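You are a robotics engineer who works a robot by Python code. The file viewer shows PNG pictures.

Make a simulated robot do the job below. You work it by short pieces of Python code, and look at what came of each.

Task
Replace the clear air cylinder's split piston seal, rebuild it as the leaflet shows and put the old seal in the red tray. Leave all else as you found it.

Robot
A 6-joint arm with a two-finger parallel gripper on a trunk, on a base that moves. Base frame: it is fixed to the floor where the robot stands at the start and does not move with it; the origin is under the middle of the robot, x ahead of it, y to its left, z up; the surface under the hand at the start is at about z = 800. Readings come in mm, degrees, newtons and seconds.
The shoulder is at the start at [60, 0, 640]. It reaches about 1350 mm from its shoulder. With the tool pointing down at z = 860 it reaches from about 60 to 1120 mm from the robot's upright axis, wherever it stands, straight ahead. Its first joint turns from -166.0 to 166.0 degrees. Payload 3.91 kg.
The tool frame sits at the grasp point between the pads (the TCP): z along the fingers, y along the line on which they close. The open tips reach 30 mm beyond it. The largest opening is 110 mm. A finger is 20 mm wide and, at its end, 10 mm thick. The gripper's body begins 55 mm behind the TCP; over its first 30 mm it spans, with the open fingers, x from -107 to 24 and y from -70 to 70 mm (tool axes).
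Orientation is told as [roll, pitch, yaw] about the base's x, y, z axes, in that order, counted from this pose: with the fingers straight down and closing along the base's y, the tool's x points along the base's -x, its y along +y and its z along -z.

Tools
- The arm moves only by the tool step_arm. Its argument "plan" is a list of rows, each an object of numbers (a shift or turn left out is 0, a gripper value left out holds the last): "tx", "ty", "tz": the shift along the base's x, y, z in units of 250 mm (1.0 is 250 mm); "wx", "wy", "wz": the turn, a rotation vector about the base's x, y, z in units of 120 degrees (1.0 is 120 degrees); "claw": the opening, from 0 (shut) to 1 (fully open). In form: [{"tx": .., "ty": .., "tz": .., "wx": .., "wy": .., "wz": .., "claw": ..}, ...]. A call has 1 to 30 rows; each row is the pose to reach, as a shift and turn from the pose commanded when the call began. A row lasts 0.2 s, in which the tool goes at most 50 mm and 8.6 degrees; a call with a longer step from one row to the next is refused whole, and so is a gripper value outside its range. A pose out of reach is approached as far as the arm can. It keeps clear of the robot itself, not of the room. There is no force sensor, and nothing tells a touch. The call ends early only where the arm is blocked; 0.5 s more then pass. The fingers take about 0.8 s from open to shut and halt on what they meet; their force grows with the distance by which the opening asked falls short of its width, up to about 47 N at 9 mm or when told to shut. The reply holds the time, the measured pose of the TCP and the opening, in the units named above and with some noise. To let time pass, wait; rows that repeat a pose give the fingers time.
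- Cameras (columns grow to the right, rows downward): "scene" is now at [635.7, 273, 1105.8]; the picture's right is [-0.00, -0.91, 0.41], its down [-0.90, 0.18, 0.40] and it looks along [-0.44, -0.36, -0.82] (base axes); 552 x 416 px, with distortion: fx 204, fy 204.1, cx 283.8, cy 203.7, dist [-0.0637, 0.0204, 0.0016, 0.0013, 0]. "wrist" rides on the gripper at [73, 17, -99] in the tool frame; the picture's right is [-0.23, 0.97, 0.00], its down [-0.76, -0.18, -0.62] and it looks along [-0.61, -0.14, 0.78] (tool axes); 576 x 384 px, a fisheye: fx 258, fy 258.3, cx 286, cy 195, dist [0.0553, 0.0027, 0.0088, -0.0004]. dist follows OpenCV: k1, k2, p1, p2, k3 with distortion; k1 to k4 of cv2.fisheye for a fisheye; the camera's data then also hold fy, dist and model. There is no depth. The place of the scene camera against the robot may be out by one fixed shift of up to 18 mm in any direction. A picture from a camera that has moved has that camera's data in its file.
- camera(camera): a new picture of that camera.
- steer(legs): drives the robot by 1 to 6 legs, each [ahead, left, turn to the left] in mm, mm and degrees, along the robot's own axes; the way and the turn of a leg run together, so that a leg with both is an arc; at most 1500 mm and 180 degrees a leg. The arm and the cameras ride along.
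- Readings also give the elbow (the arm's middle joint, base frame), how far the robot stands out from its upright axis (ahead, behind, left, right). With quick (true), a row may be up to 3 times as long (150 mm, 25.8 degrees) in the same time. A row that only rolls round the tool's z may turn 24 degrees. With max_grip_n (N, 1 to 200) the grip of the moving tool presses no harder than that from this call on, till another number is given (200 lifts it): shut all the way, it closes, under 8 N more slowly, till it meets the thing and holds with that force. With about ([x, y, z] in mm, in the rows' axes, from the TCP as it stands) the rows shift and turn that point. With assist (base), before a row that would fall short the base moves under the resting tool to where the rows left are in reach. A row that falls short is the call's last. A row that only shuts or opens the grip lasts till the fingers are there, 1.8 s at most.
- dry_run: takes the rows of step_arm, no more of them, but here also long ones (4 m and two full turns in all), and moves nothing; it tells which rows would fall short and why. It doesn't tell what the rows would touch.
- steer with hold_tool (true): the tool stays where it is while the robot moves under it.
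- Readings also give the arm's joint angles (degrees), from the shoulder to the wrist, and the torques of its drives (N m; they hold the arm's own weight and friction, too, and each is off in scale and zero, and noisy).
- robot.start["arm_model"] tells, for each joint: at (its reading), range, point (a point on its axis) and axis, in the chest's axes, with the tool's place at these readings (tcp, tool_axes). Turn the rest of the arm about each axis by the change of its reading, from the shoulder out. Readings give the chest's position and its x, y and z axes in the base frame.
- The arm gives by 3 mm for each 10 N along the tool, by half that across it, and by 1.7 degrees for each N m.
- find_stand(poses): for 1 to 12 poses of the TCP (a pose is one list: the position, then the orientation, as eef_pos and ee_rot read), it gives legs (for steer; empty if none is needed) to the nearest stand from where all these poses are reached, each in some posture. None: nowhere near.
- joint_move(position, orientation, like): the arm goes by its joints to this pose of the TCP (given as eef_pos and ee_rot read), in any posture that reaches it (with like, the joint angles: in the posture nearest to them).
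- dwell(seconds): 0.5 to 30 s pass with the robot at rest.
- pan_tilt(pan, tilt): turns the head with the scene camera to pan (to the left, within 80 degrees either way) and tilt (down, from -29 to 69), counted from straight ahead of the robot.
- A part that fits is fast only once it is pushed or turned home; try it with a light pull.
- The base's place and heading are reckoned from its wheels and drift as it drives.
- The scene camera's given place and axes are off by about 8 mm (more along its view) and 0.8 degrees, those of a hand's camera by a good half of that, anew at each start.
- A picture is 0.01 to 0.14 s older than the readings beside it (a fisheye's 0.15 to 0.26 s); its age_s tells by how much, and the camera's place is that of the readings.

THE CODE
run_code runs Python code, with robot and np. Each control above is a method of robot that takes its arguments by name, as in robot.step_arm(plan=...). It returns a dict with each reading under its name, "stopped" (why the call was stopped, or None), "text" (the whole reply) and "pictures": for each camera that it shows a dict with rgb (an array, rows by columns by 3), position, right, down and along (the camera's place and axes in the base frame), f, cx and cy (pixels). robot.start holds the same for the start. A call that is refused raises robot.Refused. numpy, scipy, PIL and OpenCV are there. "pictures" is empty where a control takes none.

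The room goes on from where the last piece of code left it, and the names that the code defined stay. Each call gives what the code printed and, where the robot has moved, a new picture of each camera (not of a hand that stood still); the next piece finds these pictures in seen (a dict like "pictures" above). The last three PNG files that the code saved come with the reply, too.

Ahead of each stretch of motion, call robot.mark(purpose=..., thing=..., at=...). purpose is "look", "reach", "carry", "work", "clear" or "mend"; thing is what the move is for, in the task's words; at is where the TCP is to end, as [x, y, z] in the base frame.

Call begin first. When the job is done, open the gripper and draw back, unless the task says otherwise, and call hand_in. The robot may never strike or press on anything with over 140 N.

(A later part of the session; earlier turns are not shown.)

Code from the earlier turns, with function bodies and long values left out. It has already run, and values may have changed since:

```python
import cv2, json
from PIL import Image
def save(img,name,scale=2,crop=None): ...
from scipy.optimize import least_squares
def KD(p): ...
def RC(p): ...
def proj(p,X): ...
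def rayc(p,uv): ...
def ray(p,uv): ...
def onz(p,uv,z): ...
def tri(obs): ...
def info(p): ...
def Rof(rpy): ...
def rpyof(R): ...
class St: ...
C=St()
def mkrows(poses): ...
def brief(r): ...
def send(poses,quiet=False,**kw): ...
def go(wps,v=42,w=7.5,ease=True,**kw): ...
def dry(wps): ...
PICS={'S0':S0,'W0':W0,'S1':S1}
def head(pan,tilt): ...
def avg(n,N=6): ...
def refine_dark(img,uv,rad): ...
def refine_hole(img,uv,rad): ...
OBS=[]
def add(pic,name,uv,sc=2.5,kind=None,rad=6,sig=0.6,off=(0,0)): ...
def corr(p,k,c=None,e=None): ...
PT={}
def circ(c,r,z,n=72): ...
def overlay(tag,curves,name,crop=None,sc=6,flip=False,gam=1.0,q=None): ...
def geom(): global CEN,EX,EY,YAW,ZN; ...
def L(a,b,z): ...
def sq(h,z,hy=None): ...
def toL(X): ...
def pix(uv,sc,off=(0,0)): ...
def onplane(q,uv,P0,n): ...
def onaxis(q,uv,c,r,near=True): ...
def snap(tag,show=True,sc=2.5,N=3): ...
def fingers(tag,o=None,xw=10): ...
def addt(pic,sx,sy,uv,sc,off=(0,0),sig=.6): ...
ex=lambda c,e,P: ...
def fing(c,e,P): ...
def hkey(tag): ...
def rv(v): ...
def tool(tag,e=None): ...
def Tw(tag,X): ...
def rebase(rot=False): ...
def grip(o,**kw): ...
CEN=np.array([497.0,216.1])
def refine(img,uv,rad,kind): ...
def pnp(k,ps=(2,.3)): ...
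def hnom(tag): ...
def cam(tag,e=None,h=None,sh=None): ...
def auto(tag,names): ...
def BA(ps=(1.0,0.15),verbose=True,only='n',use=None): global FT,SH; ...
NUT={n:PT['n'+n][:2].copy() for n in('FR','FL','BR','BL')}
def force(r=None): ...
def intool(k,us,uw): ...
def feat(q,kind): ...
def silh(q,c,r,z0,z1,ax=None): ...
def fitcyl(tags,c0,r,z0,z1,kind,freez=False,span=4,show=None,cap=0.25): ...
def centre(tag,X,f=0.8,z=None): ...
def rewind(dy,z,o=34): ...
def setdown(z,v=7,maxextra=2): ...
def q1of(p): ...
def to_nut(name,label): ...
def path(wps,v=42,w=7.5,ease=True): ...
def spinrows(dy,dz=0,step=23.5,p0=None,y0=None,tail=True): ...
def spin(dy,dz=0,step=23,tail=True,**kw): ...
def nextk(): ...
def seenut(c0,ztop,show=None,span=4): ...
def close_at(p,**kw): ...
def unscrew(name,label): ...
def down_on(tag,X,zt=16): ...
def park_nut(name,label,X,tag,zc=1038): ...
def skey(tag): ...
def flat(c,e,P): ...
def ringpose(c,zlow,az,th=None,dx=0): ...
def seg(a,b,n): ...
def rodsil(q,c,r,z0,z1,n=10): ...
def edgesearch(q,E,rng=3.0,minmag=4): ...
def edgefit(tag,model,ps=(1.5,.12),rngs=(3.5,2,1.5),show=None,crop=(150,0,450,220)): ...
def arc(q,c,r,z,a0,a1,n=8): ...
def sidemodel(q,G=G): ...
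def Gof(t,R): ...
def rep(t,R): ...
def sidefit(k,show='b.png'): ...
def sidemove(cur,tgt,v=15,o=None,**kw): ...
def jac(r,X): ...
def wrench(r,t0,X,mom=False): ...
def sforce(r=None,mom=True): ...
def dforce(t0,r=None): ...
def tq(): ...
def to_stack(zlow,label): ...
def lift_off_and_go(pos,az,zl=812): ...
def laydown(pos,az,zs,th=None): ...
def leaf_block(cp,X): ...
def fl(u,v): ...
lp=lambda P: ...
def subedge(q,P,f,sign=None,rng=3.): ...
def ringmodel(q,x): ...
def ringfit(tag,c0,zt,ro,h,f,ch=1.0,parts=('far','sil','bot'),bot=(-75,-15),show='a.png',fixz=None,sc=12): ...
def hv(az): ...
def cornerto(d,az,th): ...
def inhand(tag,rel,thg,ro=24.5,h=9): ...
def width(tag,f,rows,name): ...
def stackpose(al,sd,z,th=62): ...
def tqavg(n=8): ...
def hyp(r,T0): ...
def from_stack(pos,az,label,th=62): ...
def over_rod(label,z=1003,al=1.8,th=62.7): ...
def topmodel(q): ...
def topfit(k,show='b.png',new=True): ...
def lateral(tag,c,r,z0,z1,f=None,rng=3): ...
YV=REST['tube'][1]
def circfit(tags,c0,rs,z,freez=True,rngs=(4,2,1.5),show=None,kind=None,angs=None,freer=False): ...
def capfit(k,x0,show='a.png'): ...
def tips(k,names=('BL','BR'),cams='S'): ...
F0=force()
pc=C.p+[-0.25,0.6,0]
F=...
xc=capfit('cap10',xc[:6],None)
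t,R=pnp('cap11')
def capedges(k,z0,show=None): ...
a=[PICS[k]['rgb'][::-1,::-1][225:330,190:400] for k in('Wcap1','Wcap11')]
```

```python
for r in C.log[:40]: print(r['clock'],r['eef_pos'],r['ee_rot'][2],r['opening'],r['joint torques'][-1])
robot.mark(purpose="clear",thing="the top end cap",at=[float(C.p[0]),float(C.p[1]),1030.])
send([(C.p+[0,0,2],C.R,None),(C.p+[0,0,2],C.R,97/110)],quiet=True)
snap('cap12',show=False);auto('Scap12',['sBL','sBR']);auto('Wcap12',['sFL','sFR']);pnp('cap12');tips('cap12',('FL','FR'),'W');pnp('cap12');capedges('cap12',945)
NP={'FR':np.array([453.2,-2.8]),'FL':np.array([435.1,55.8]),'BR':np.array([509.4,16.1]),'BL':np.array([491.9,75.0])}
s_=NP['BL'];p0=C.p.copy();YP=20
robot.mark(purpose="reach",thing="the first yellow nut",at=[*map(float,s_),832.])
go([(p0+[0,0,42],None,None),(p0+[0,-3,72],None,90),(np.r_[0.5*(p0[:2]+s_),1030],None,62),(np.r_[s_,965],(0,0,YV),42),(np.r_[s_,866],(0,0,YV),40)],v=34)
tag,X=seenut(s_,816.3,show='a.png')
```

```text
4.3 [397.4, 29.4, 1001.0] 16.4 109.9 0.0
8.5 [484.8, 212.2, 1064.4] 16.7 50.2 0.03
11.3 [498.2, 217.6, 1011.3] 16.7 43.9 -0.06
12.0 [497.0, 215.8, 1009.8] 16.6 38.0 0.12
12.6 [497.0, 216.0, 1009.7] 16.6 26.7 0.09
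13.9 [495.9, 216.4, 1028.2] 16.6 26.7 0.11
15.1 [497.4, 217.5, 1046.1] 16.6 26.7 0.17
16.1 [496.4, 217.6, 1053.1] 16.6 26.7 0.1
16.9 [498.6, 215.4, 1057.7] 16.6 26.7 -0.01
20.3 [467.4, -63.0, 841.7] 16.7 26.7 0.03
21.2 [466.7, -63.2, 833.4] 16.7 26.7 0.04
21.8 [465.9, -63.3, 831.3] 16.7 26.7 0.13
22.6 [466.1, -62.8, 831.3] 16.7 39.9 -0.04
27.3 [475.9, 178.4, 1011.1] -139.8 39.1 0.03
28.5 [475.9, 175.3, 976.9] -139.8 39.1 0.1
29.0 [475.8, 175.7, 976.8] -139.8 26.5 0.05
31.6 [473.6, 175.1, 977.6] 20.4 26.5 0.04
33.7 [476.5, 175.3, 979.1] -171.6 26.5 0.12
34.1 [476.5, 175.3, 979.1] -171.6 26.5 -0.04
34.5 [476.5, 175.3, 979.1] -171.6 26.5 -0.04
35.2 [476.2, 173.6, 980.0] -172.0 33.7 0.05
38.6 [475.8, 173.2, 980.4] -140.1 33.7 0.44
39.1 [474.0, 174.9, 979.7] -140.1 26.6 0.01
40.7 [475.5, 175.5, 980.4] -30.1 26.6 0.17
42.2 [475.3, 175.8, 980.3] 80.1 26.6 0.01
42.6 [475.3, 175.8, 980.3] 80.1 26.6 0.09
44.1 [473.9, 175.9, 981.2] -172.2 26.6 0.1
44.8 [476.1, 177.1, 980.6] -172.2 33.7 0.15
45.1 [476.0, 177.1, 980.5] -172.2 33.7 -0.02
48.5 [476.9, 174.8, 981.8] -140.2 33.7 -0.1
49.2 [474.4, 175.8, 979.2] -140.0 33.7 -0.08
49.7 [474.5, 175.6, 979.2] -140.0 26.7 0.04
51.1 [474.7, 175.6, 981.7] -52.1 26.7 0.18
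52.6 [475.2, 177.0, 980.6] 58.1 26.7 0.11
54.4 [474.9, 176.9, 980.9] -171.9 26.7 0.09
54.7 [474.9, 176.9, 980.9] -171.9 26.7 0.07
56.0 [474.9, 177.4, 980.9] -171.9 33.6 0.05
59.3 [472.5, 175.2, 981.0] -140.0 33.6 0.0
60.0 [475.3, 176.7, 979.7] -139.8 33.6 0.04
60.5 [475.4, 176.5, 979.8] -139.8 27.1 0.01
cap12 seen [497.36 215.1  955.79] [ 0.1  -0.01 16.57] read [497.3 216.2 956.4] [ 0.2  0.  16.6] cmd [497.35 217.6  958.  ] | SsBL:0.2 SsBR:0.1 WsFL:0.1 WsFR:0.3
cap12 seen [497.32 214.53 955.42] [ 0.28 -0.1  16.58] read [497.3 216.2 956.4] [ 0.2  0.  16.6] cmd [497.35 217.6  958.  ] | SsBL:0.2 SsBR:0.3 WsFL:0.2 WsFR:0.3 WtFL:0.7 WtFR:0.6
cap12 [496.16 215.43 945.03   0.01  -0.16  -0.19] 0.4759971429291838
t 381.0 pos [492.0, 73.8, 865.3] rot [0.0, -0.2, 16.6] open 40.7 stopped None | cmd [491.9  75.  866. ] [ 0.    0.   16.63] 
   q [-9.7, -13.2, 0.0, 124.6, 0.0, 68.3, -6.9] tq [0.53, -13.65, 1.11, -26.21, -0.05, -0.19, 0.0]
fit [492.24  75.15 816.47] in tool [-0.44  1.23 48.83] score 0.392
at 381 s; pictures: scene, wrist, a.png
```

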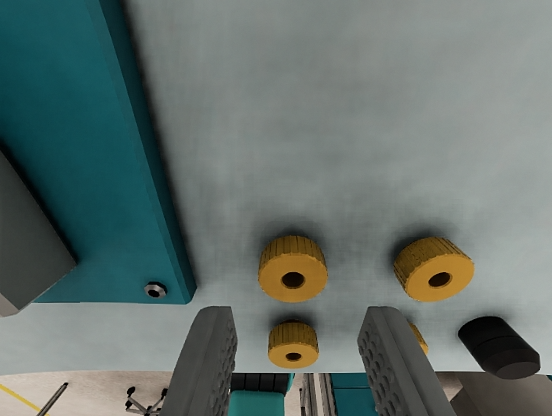

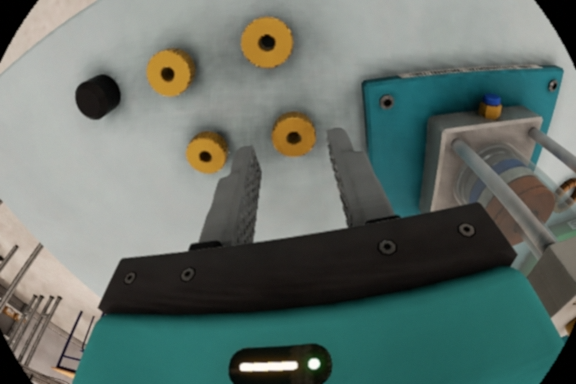

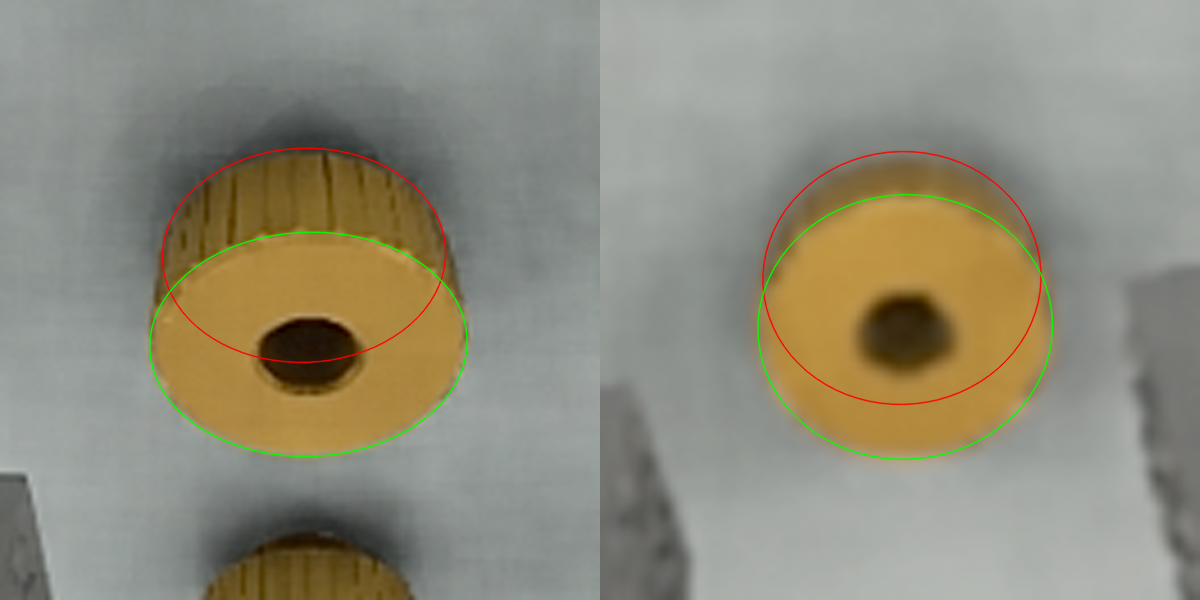

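```python
def take_nut(tag,X):
    down_on(tag,X,zt=16.3);close_at(C.p.copy(),quiet=True);print('grip',C.last['opening'],C.last['eef_pos'])
    assert 25.5<C.last['opening']<28.5
def nut_over(name,label,z=1028):
    n=NUT[name];ye=q1of(n)+166;p0=C.p.copy();y=C.yaw
    robot.mark(purpose="carry",thing=label,at=[*map(float,n),982.])
    go([(p0+[0,0,40],(0,0,y+4),None),(np.r_[p0[:2],975],(0,0,y+28),None),(np.r_[0.65*p0[:2]+0.35*n,1036],(0,0,y+(ye-y)*.5),None),(np.r_[0.1*p0[:2]+0.9*n,1040],(0,0,ye-22),None),(np.r_[n,z],(0,0,ye),None)],w=8.3)
def nut_in_hand(k):
    t,R=tool('W'+k);X=fitcyl(['S'+k,'W'+k],t[:2],14.1,t[2]-16.3-11.5,t[2]-16.3,'y',True,span=2);return (X-t)@R
take_nut(tag,X);nut_over('BL',"the first yellow nut")
snap('nA');XN=nut_in_hand('nA')
```

```text
grip 26.5 [492.6, 73.2, 832.3]
t 388.1 pos [519.1, 255.1, 1025.4] rot [0.1, -0.1, -165.0] open 26.5 stopped None | cmd [ 519.3   257.62 1028.  ] [   0.      0.   -164.69] 
   q [-29.2, -6.9, 0.0, 101.9, -0.1, 85.0, -165.9] tq [-0.43, -22.69, 0.6, -27.82, -0.14, 0.12, 0.17]
fit [ 518.69  254.68 1009.16] in tool [-0.48  0.27 16.24] score 0.339
at 388 s; pictures: scene, wrist, S.png, W.png
```

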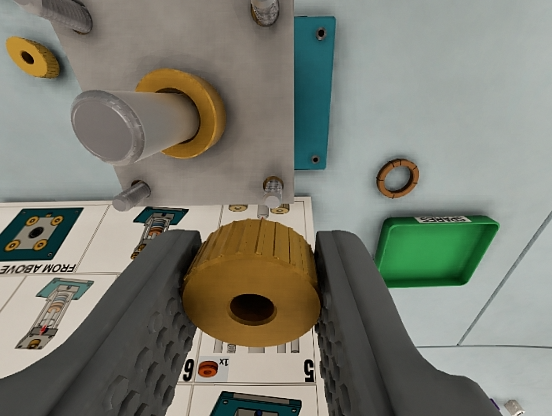

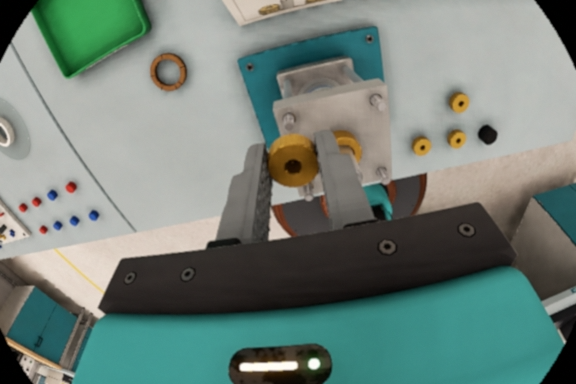

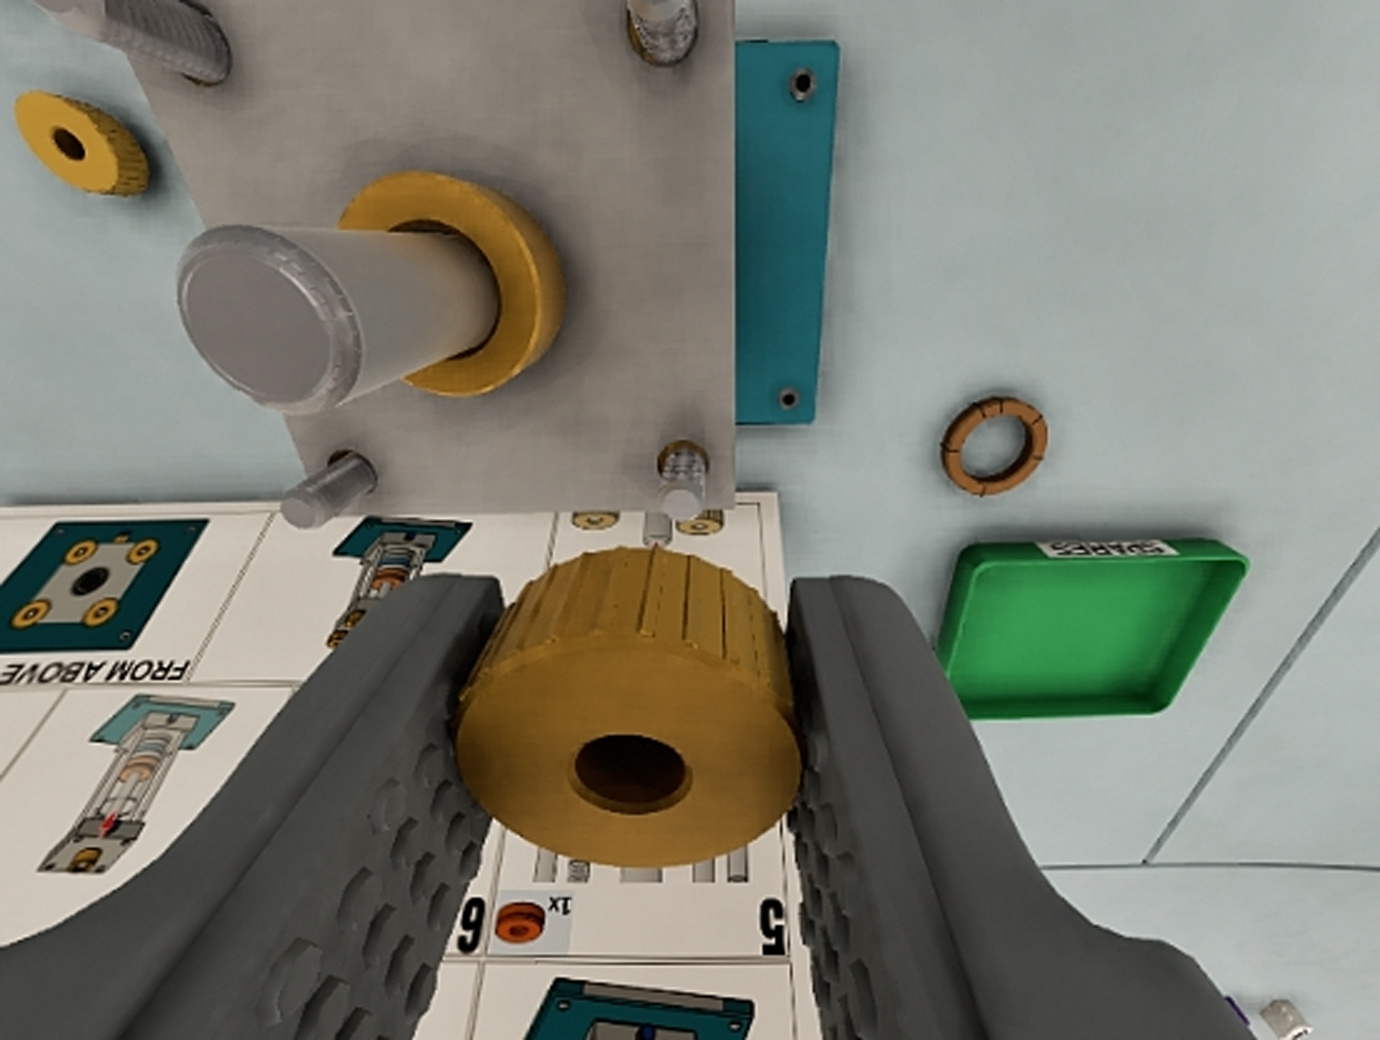

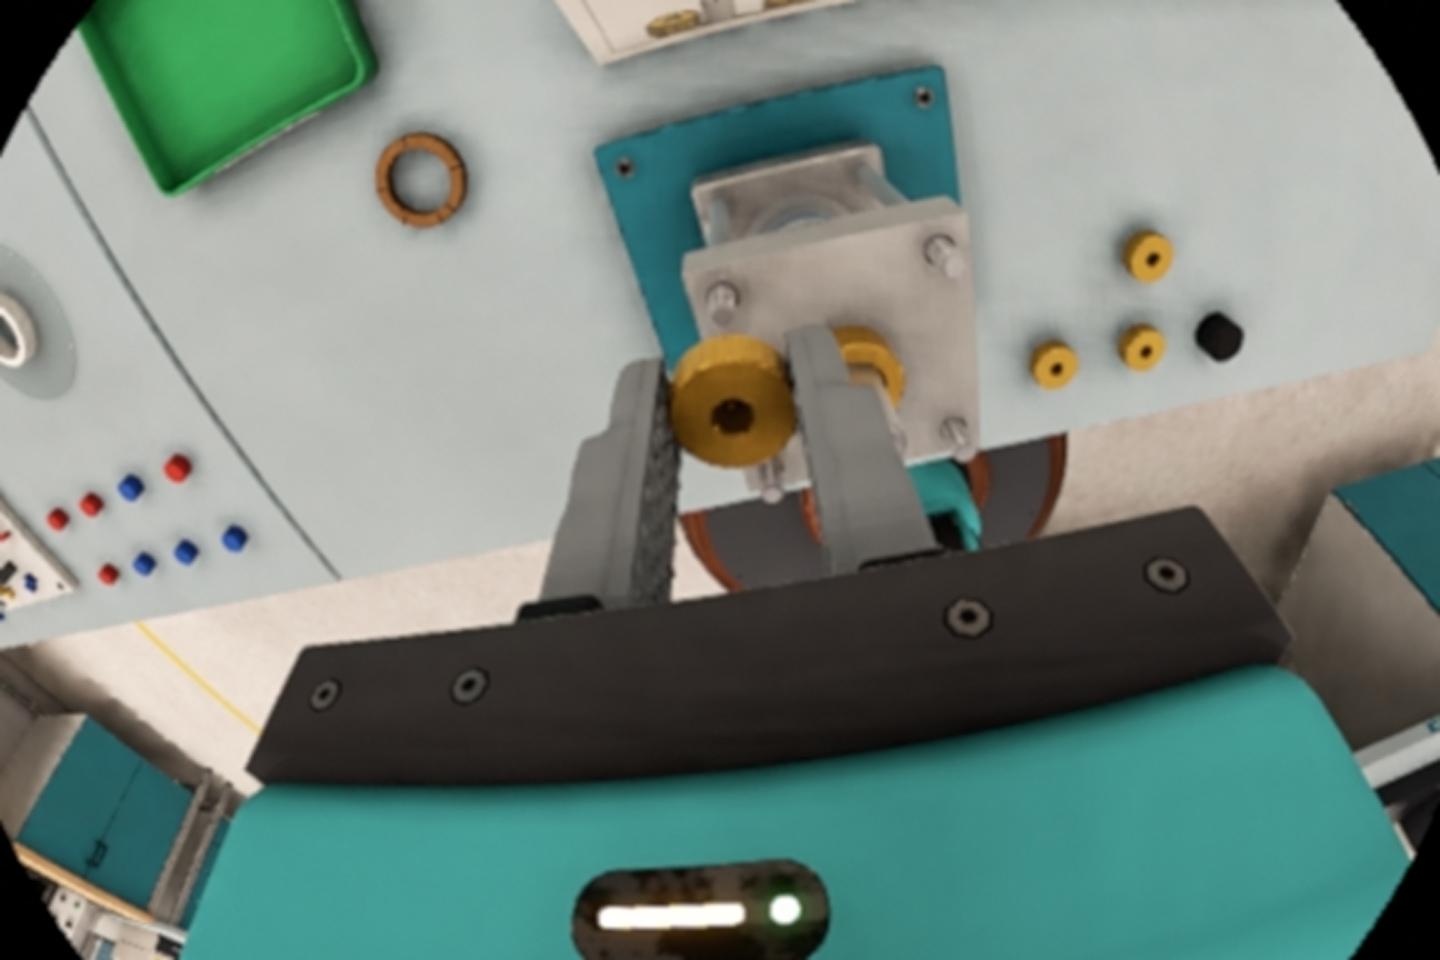

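```python
print(C.last['text'])
for k in('S10','S13','S42','Scap8','Stube7','SnA'):
    p=PICS[k];R=Rof(p['rot']);print(k,p['head'],(p['position']-p['tcp'])@R,p['along']@R,p['right']@R,p['rot'])
a=[PICS[k]['rgb'] for k in('S42','S47','SnA')];save(np.hstack(a),'a.png',1)
t,R=tool('WnA');X=t+R@XN
overlay('SnA',[circ(X,14.1,X[2]),circ(X,14.1,X[2]-11.5),circ(PT['tBL'],3,961),circ(PT['tBR'],3,961),sq(43,945)],'b.png',None,2.5)
```

```text
clock: 388.1
eef_pos: [519.1, 255.1, 1025.4]
ee_rot: [0.1, -0.1, -165.0]
opening: 26.5
joint angles: [-29.2, -6.9, 0.0, 101.9, -0.1, 85.0, -165.9]
joint torques: [-0.43, -22.69, 0.6, -27.82, -0.14, 0.12, 0.17]
elbow: [38.8, -12.2, 1234.9]
joints allow a turn about the tool's z of: [330.0, 0.0]
robot x, y, heading: [-0.5, -3.1, -0.3]
stands out: [620.0, 305.0, 317.0, 305.0]
chest position: [61.7, -0.1, 638.8]
chest axes: [[1.0, 0.0, -0.0022], [0.0, 1.0, -0.0007], [0.0022, 0.0007, 1.0]]
head pan, tilt: [0.1, 28.0]
S10 [0.1, 27.9] [-51.9    0.83 -13.41] [0.47 0.   0.88] [-0. -1.  0.] [   0.1   -0.1 -139.8]
S13 [0.1, 27.9] [-52.33  -0.35 -13.11] [0.47 0.   0.88] [ 0. -1.  0.] [   0.    -0.1 -171.6]
S42 [0.1, 27.9] [-52.16   0.81 -12.52] [0.47 0.   0.88] [ 0. -1.  0.] [   0.2   -0.2 -136.7]
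Scap8 [0.1, 28.0] [-51.29  -0.14 -13.8 ] [0.47 0.   0.88] [-0. -1.  0.] [ 0.1  0.  16.6]
Stube7 [0.1, 28.0] [-51.55   1.02 -12.32] [0.47 0.   0.88] [ 0. -1.  0.] [-0.2 -0.2 16.8]
SnA [0.1, 28.0] [-51.1   -0.62 -14.31] [0.47 0.   0.88] [-0. -1.  0.] [   0.1   -0.1 -165. ]
at 388 s; pictures: a.png, b.png
```

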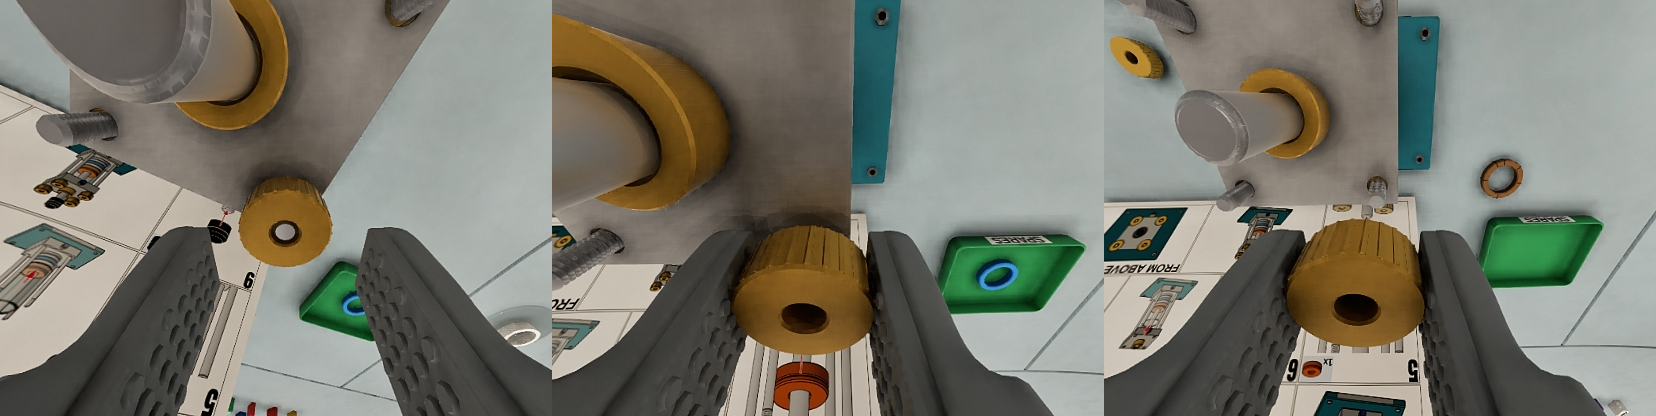

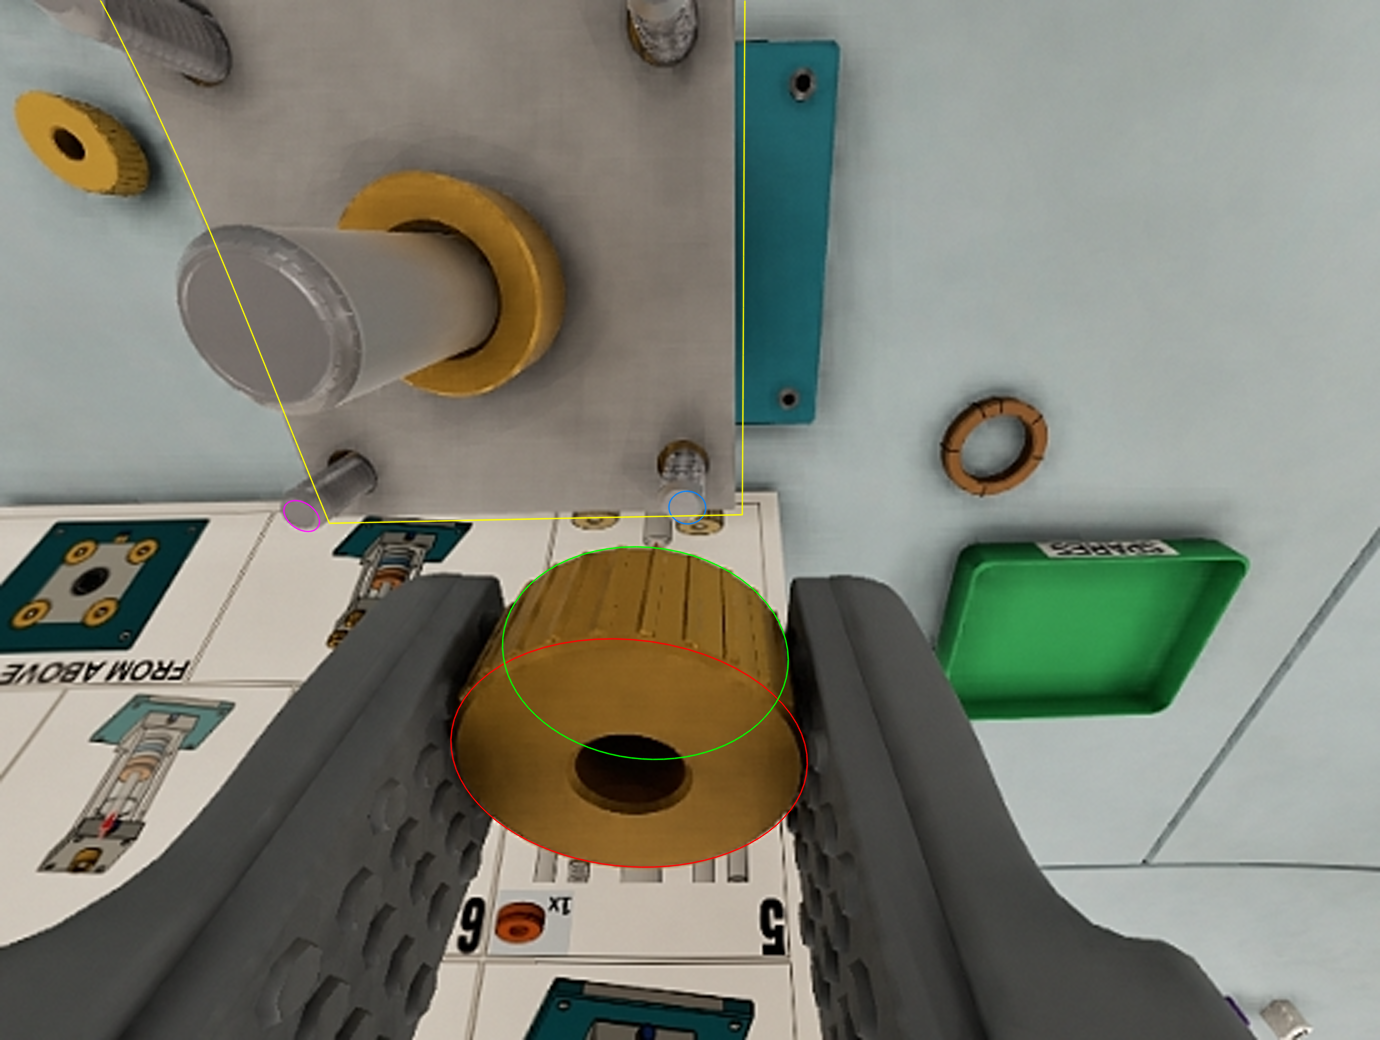

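```python
def visible(tag,P,margin=6):
    q=cam(tag);uv=proj(q,P)[0];H,W=q['rgb'].shape[:2];return margin<uv[0]<W-margin and margin<uv[1]<H-margin
def prune(k,lim=1.0):
    for it in range(3):
        bad=[o for o in OBS if o[0][1:]==k and np.linalg.norm(proj(cam(o[0]),PT[o[1]])[0]-o[2])>lim]
        if not bad: break
        w=max(bad,key=lambda o:np.linalg.norm(proj(cam(o[0]),PT[o[1]])[0]-o[2]));OBS[:]=[o for o in OBS if o is not w];pnp(k)
    return tool('W'+k)
def locate(k,name,S,W,St,Wt):
    auto('S'+k,S);auto('W'+k,W);pnp(k);prune(k,1.5);tips(k,St,'S');tips(k,Wt,'W');pnp(k);t,R=prune(k)
    ims=[]
    for c_ in 'SW':
        u=proj(cam(c_+k),PT['t'+name])[0].astype(int);ims.append(overlay(c_+k,[circ(PT['t'+name],2.85,961.2),circ(PT['t'+name],4,960)],'a.png',(u[0]-20,u[1]-20,u[0]+20,u[1]+20),15))
    Image.fromarray(np.hstack(ims)).save('a.png')
    b=t+R@(XN+[0,0,16.3]);d=PT['t'+name]-b;print('nut bottom',b,'to tip',d);return d
d=locate('nA','BL',['sFL','sBL'],['sBL','sBR','pBR','pFL','pFR'],('BL','BR'),('BL','BR'))
```

```text
nA seen [ 518.33  256.21 1026.65] [   0.2    -0.08 -165.58] read [ 519.1  255.1 1025.4] [   0.1   -0.1 -165. ] cmd [ 519.3   257.62 1028.  ] | SsFL:1.3 SsBL:0.4 WsBL:0.6 WsBR:0.5 WpBR:0.4 WpFL:0.5 WpFR:0.2
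nA seen [ 519.3   256.32 1026.25] [   0.17   -0.33 -165.55] read [ 519.1  255.1 1025.4] [   0.1   -0.1 -165. ] cmd [ 519.3   257.62 1028.  ] | SsFL:1.3 SsBL:0.5 WsBL:0.6 WsBR:0.6 WpBR:0.5 WpFL:0.5 WpFR:0.0 StBL:0.6 StBR:1.2 WtBL:0.4 WtBR:0.3
nA seen [ 519.46  256.26 1026.39] [   0.08   -0.5  -165.48] read [ 519.1  255.1 1025.4] [   0.1   -0.1 -165. ] cmd [ 519.3   257.62 1028.  ] | SsBL:0.9 WsBL:0.1 WsBR:0.3 WpBR:0.4 WpFL:0.3 WpFR:0.2 StBL:0.7 StBR:1.1 WtBL:0.2 WtBR:0.3
nA seen [ 519.2   256.05 1026.53] [   0.06   -0.41 -165.52] read [ 519.1  255.1 1025.4] [   0.1   -0.1 -165. ] cmd [ 519.3   257.62 1028.  ] | SsBL:0.8 WsBL:0.2 WsBR:0.2 WpBR:0.3 WpFL:0.3 WpFR:0.2 StBL:0.2 WtBL:0.2 WtBR:0.4
nut bottom [518.59 255.58 994.  ] to tip [  0.55   1.95 -32.72]
at 388 s; pictures: a.png
```

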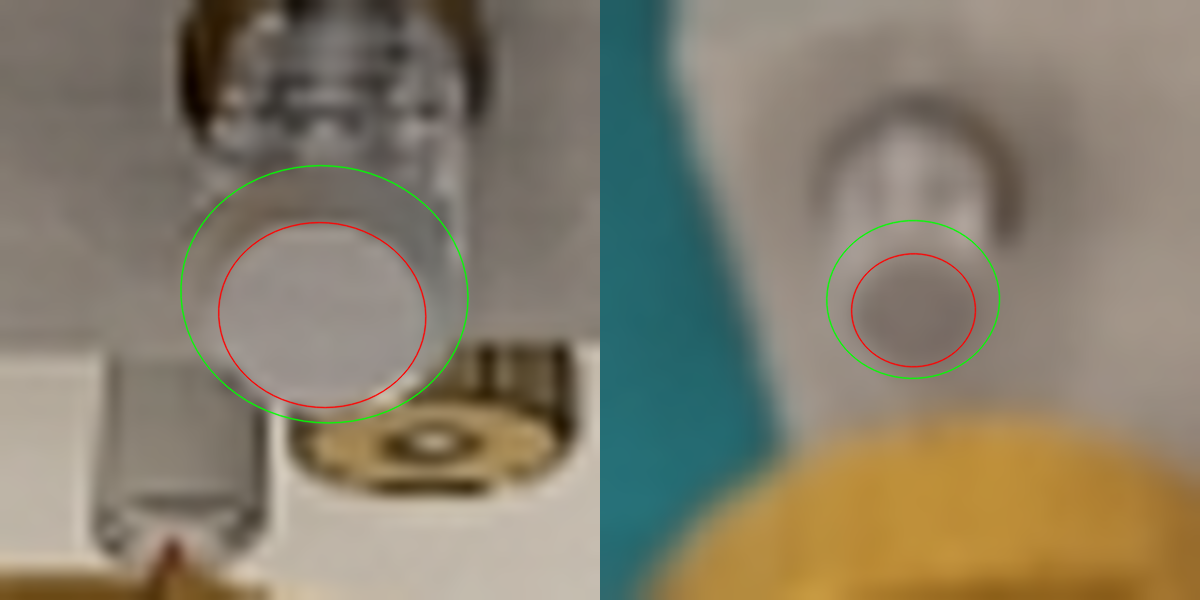

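```python
def drop_on(d,name,k):
    global F0
    F0=force();pc=C.p+np.r_[.8*d[:2],d[2]]
    go([(pc+[0,0,12],None,None),(pc+[0,0,3],None,None)],v=12,ease=False,quiet=True)
    go([(pc-[0,0,4],None,None)],v=3.5,ease=False,quiet=True);F=force()-F0;print('entered?',C.last['eef_pos'],F)
    if F[2]<5:
        go([(pc-[0,0,12.3],None,None)],v=4);F=force()-F0;print('at thread',F)
    tag,X=seenut(NUT[name],C.last['eef_pos'][2]-16.3,show='a.png',span=2);k=tag[1:];return k,F
k,F=drop_on(d,'BL','nA')
auto('S'+k,['sFL','sBL']);auto('W'+k,['sBL','sBR','pBR','pFL','pFR']);pnp(k);t,R=prune(k,1.5);print(t+R@XN)
```

```text
entered? [519.8, 258.9, 988.6] [-0.38 -0.85  0.67]
t 391.1 pos [520.1, 258.2, 982.4] rot [0.1, 0.0, -165.0] open 26.2 stopped None | cmd [519.74 259.19 982.98] [   0.      0.   -164.69] 
   q [-29.4, -6.6, 0.0, 106.1, -0.1, 80.4, -165.6] tq [-1.52, -21.75, 1.12, -27.34, 0.37, 0.06, 0.03]
at thread [ 0.92 -2.2   0.9 ]
fit [519.46 257.73 965.92] in tool [-0.74  0.26 16.48] score 0.307
49 seen [520.13 257.9  982.74] [   0.04    0.   -165.  ] read [520.1 258.2 982.4] [   0.1    0.  -165. ] cmd [519.74 259.19 982.98] | SsFL:0.1 SsBL:0.2 WsBL:0.3 WsBR:0.2 WpBR:0.2 WpFL:0.2 WpFR:0.4
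[519.73 257.5  966.5 ]
at 391 s; pictures: scene, wrist, a.png
```

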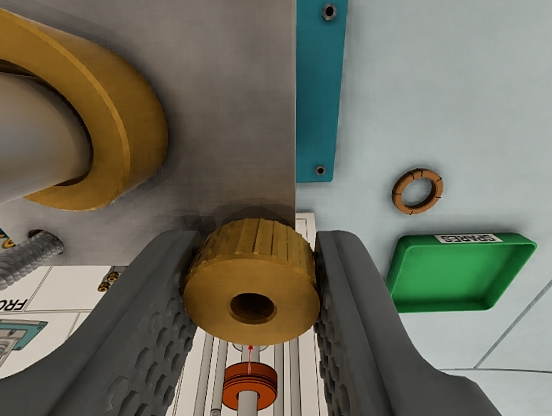

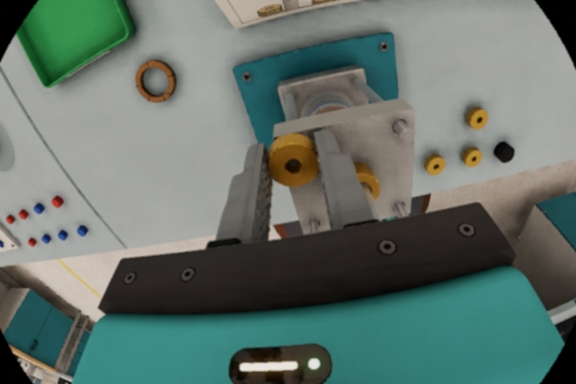

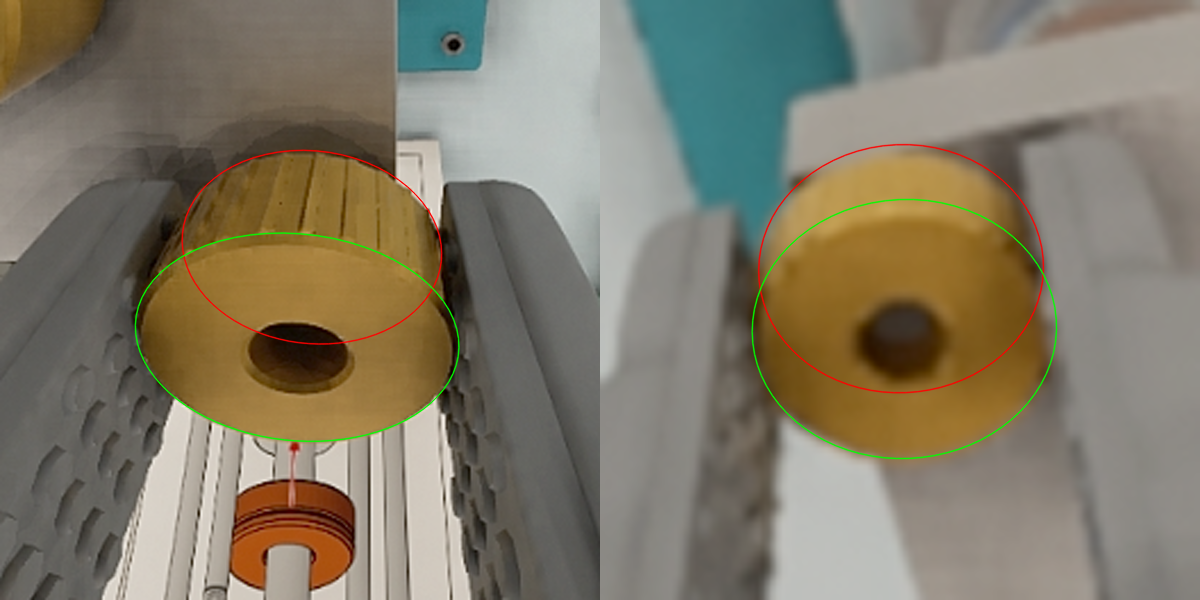

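```python
def screw(dy,dz,off=None,step=23,tail=True,dxy=(0,0),**kw):
    y0=C.yaw;ps=spinrows(dy,dz,step,tail=tail);off=np.zeros(3) if off is None else np.r_[off[:2],0]
    n=len(ps);ps=[(p+C.R@off-R@off+np.r_[dxy,0]*min(1,(i+1)/4),R,c) for i,(p,R,c) in enumerate(ps)]
    r=send(ps,**kw);C.yaw=y0+dy
    if r['stopped']: C.yaw=r['ee_rot'][2]+360*round((C.yaw-r['ee_rot'][2])/360)
    return r
robot.mark(purpose="work",thing="the first yellow nut, screwed on",at=[*map(float,NUT['BL']),978.])
r=screw(-332,-2.4,XN*.8,dxy=(-.3,-.2));print(force()-F0)
tag,X=seenut(NUT['BL'],965,show='a.png',span=2);k=tag[1:]
```

```text
t 394.9 pos [519.9, 258.3, 981.6] rot [0.0, 0.0, -136.9] open 26.1 stopped None | cmd [519.25 259.1  980.58] [   0.      0.   -136.69] 
   q [-29.4, -6.6, 0.0, 106.3, 0.0, 80.2, 166.3] tq [-0.26, -19.89, 1.56, -22.5, -0.65, 0.9, 0.0]
[1.99 3.85 7.95]
fit [519.38 257.67 965.29] in tool [-0.81  0.11 16.31] score 0.318
at 395 s; pictures: scene, wrist, a.png
```

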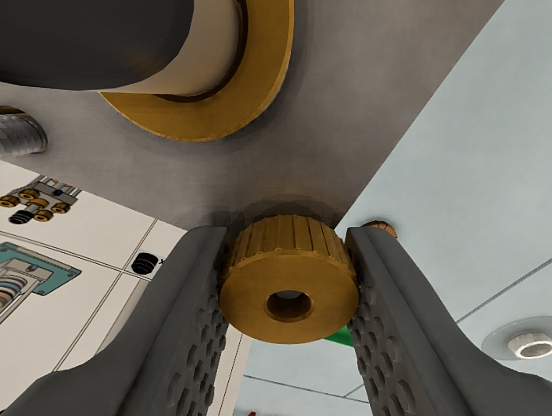

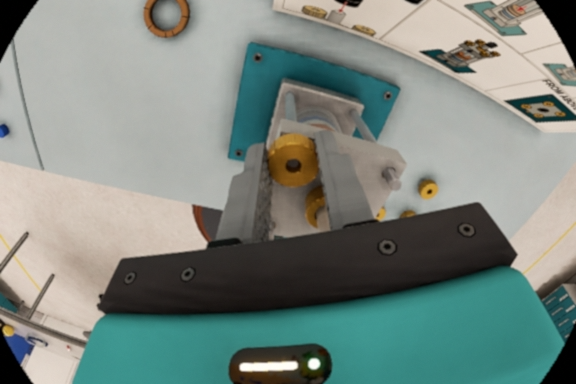

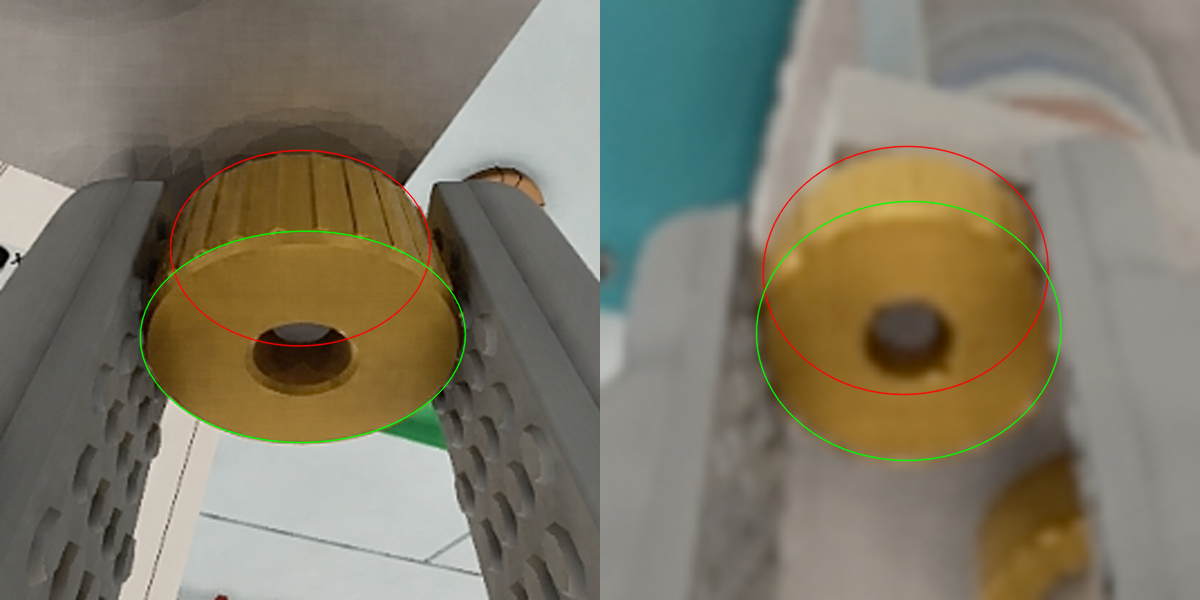

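```python
def rewind(name,ztop,dz=0):
    y0=C.yaw;p=C.p+[0,0,dz];send([(p,C.R,34/110)]+spinrows(332,p0=p),quiet=True);C.yaw=y0+332
    tag,X=seenut(NUT[name],ztop,span=3);d=X-tool(tag)[0]
    assert np.linalg.norm(d[:2])<3.2 and abs(d[2]+16)<3.5,d
    close_at(centre(tag,X,.7),quiet=True);print('  grip',C.last['opening'],force()-F0)
    assert 25<C.last['opening']<29 and not C.last['stopped']
    return tag[1:]
def holepics(ks,name='b.png'):
    ims=[]
    for k in ks:
        k=str(k);t,R=tool('W'+k);X=fitcyl(['S'+k,'W'+k],t[:2],14.1,t[2]-16-11.5,t[2]-16,'y',True,span=3);u=proj(cam('S'+k),X)[0].astype(int)
        ims.append(cv2.resize((255*(PICS['S'+k]['rgb'][u[1]-30:u[1]+30,u[0]-35:u[0]+35]/255.)**.6).astype(np.uint8),None,fx=5,fy=5,interpolation=cv2.INTER_CUBIC))
    while len(ims)%4: ims.append(ims[0]*0)
    Image.fromarray(np.vstack([np.hstack(ims[i:i+4]) for i in range(0,len(ims),4)])).save(name)
ks=[]
for i in range(2):
    ks.append(rewind('BL',965-1.15*i,dz=1.0 if i==0 else 0))
    r=screw(-332,-1.3,quiet=True);print('  turned',r['ee_rot'],r['joint torques'][-1],force()-F0,r['stopped']);assert not r['stopped']
ks.append(rewind('BL',962.7))
holepics([46,45,44,43]+ks)
```

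```text
fit [519.35 256.97 964.87] in tool [-0.16  0.4  14.53] score 0.333
  grip 26.7 [-0.82  0.13  0.87]
  turned [0.0, -0.1, -136.6] 0.02 [-0.61 -0.71 -2.11] None
fit [519.89 258.15 964.62] in tool [ 0.19  0.61 14.78] score 0.332
  grip 26.4 [ 0.86 -3.14  0.37]
  turned [0.2, -0.4, -136.8] 0.0 [-2.04 -6.7   1.09] None
fit [519.83 257.9  961.96] in tool [-0.46  1.17 14.44] score 0.331
  grip 26.3 [-1.71  1.71 -1.97]
fit [519.97 257.16 965.03] in tool [-0.43 -0.17 14.77] score 0.314
fit [518.9  258.21 963.57] in tool [-0.17 -0.36 14.83] score 0.321
fit [519.84 257.14 963.  ] in tool [-0.87  0.02 15.61] score 0.316
fit [519.16 256.9  961.94] in tool [ 1.13 -0.96 14.15] score 0.321
fit [519.35 256.97 964.88] in tool [-0.16  0.4  14.52] score 0.333
fit [519.89 258.15 964.63] in tool [ 0.19  0.61 14.77] score 0.332
fit [519.83 257.9  961.96] in tool [-0.46  1.17 14.44] score 0.331
at 417 s; pictures: scene, wrist, b.png
```

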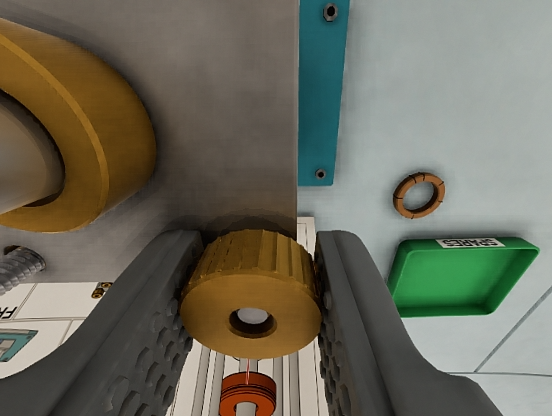

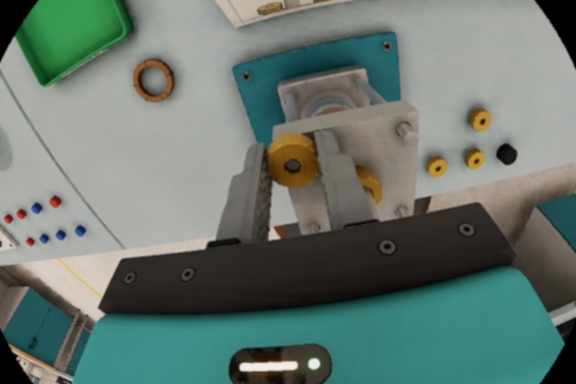

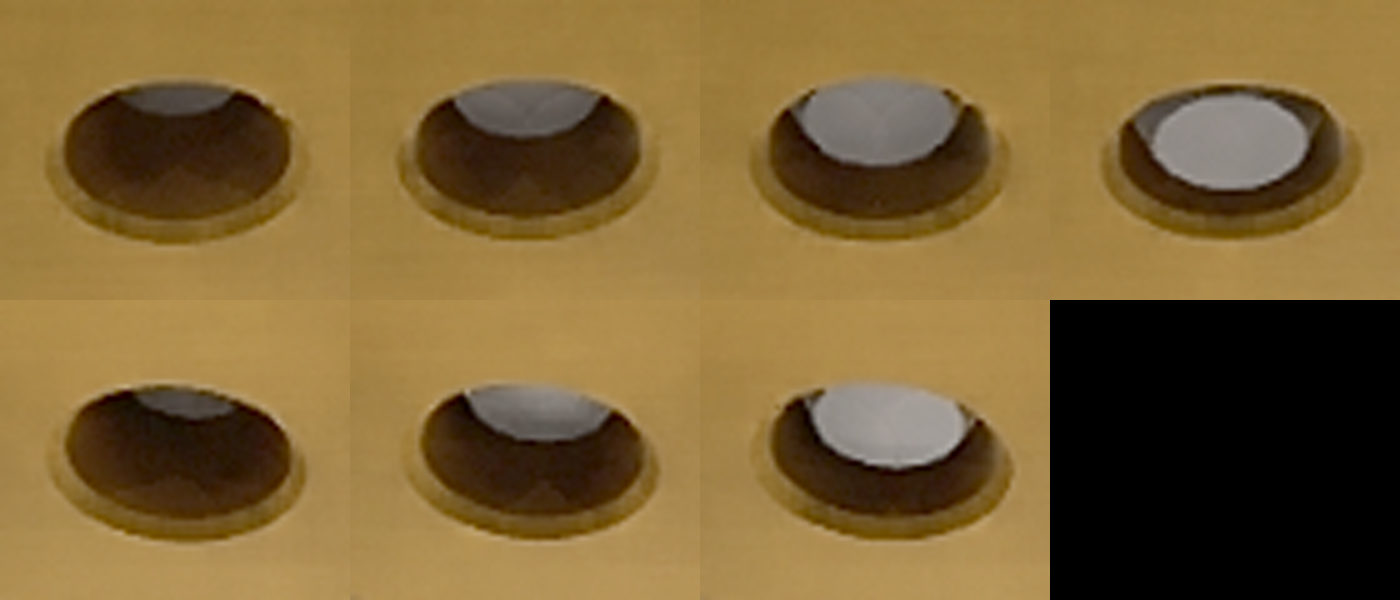

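```python
r=screw(-285,-0.9,tail=False,quiet=True);print(r['ee_rot'],r['joint angles'][-1],r['joint torques'][-1],r['stopped'])
for i in range(3):
    if abs(C.last['joint torques'][-1])>0.45: break
    r=screw(-16,-0.05,tail=False,quiet=True);print(C.yaw,r['ee_rot'],r['joint angles'][-1],r['joint torques'][-1],r['stopped'],r['joints allow a turn about the tool\'s z of'])
k='nA4';snap(k,show=False);holepics([44,43,k])
```

```text
[0.2, -0.4, -89.7] 119.4 0.12 None
-105.6850086936862 [0.5, -0.4, -105.7] 135.4 0.06 None [30.0, -300.0]
-121.6850086936862 [0.1, -0.2, -121.6] 151.1 0.08 None [20.0, -320.0]
-137.6850086936862 [0.2, -0.4, -137.1] 166.7 0.25 None [0.0, -340.0]
fit [519.84 257.14 963.  ] in tool [-0.87  0.02 15.61] score 0.316
fit [519.16 256.9  961.94] in tool [ 1.13 -0.96 14.15] score 0.321
fit [519.46 257.82 961.6 ] in tool [ 0.16  0.12 14.2 ] score 0.306
at 422 s; pictures: scene, wrist, b.png
```

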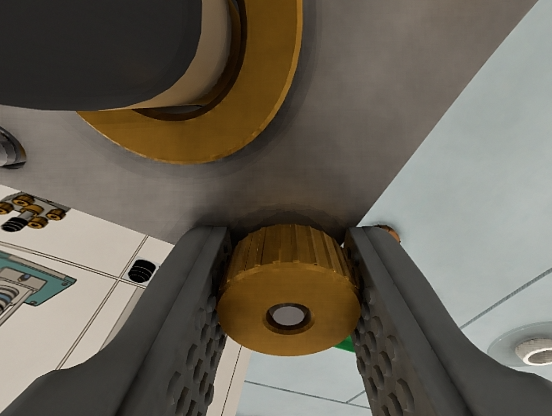

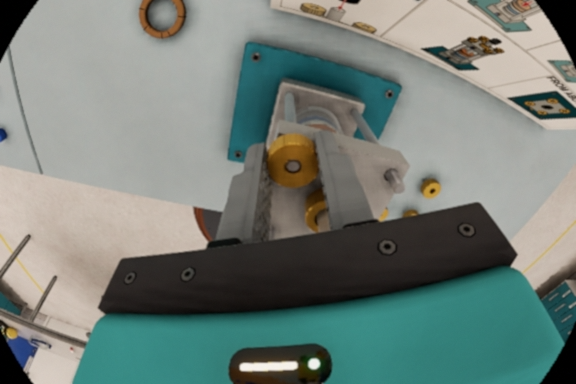

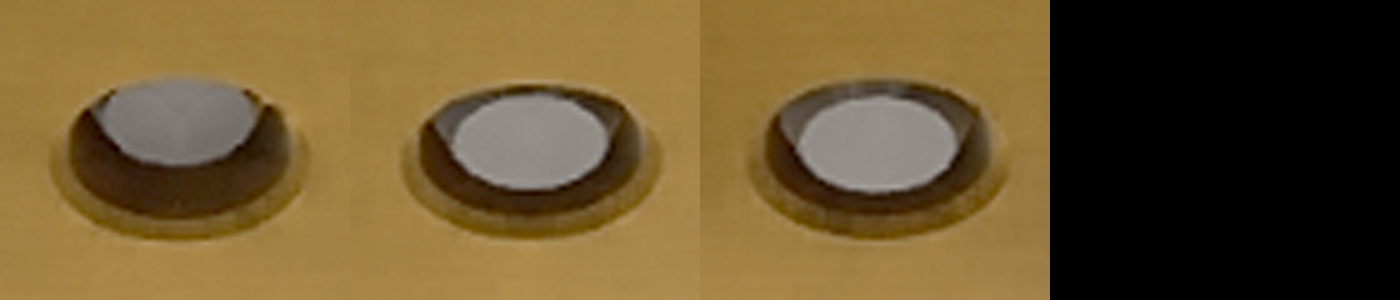

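```python
def rewind(name,ztop,dz=0,by=332):
    y0=C.yaw;p=C.p+[0,0,dz];send([(p,C.R,34/110)]+spinrows(by,p0=p),quiet=True);C.yaw=y0+by
    tag,X=seenut(NUT[name],ztop,span=3);d=X-tool(tag)[0]
    assert np.linalg.norm(d[:2])<3.2 and abs(d[2]+16)<3.5,d
    close_at(centre(tag,X,.7),quiet=True);print('  grip',C.last['opening'],force()-F0)
    assert 25<C.last['opening']<29 and not C.last['stopped']
    return tag[1:]
rewind('BL',961.8,dz=0.6,by=130)
snap('nA5',show=False)
for i in range(5):
    r=screw(-12,0,tail=False,quiet=True);print(round(C.yaw,1),r['ee_rot'],r['joint angles'][-1],r['joint torques'][-1],r['stopped'],r['opening'])
    if abs(r['joint torques'][-1])>0.5 or r['stopped']: break
snap('nA6',show=False)
a=[(255*(PICS[k]['rgb'][200:380,180:380]/255.)**.6).astype(np.uint8) for k in('SnA5','SnA6')];save(np.hstack(a),'a.png',4)
```

```text
fit [519.87 258.32 962.17] in tool [ 0.75  0.45 15.33] score 0.303
  grip 26.8 [-0.52 -0.02  0.03]
-19.7 [-0.1, -0.2, -19.7] 49.0 -0.09 None 26.8
-31.7 [0.0, -0.3, -31.5] 61.0 -0.02 None 26.8
-43.7 [-0.1, -0.3, -43.4] 72.8 0.08 None 26.8
-55.7 [0.0, -0.4, -55.6] 85.1 0.16 None 26.8
-67.7 [0.0, -0.3, -67.2] 96.8 0.18 None 26.6
at 430 s; pictures: scene, wrist, a.png
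```

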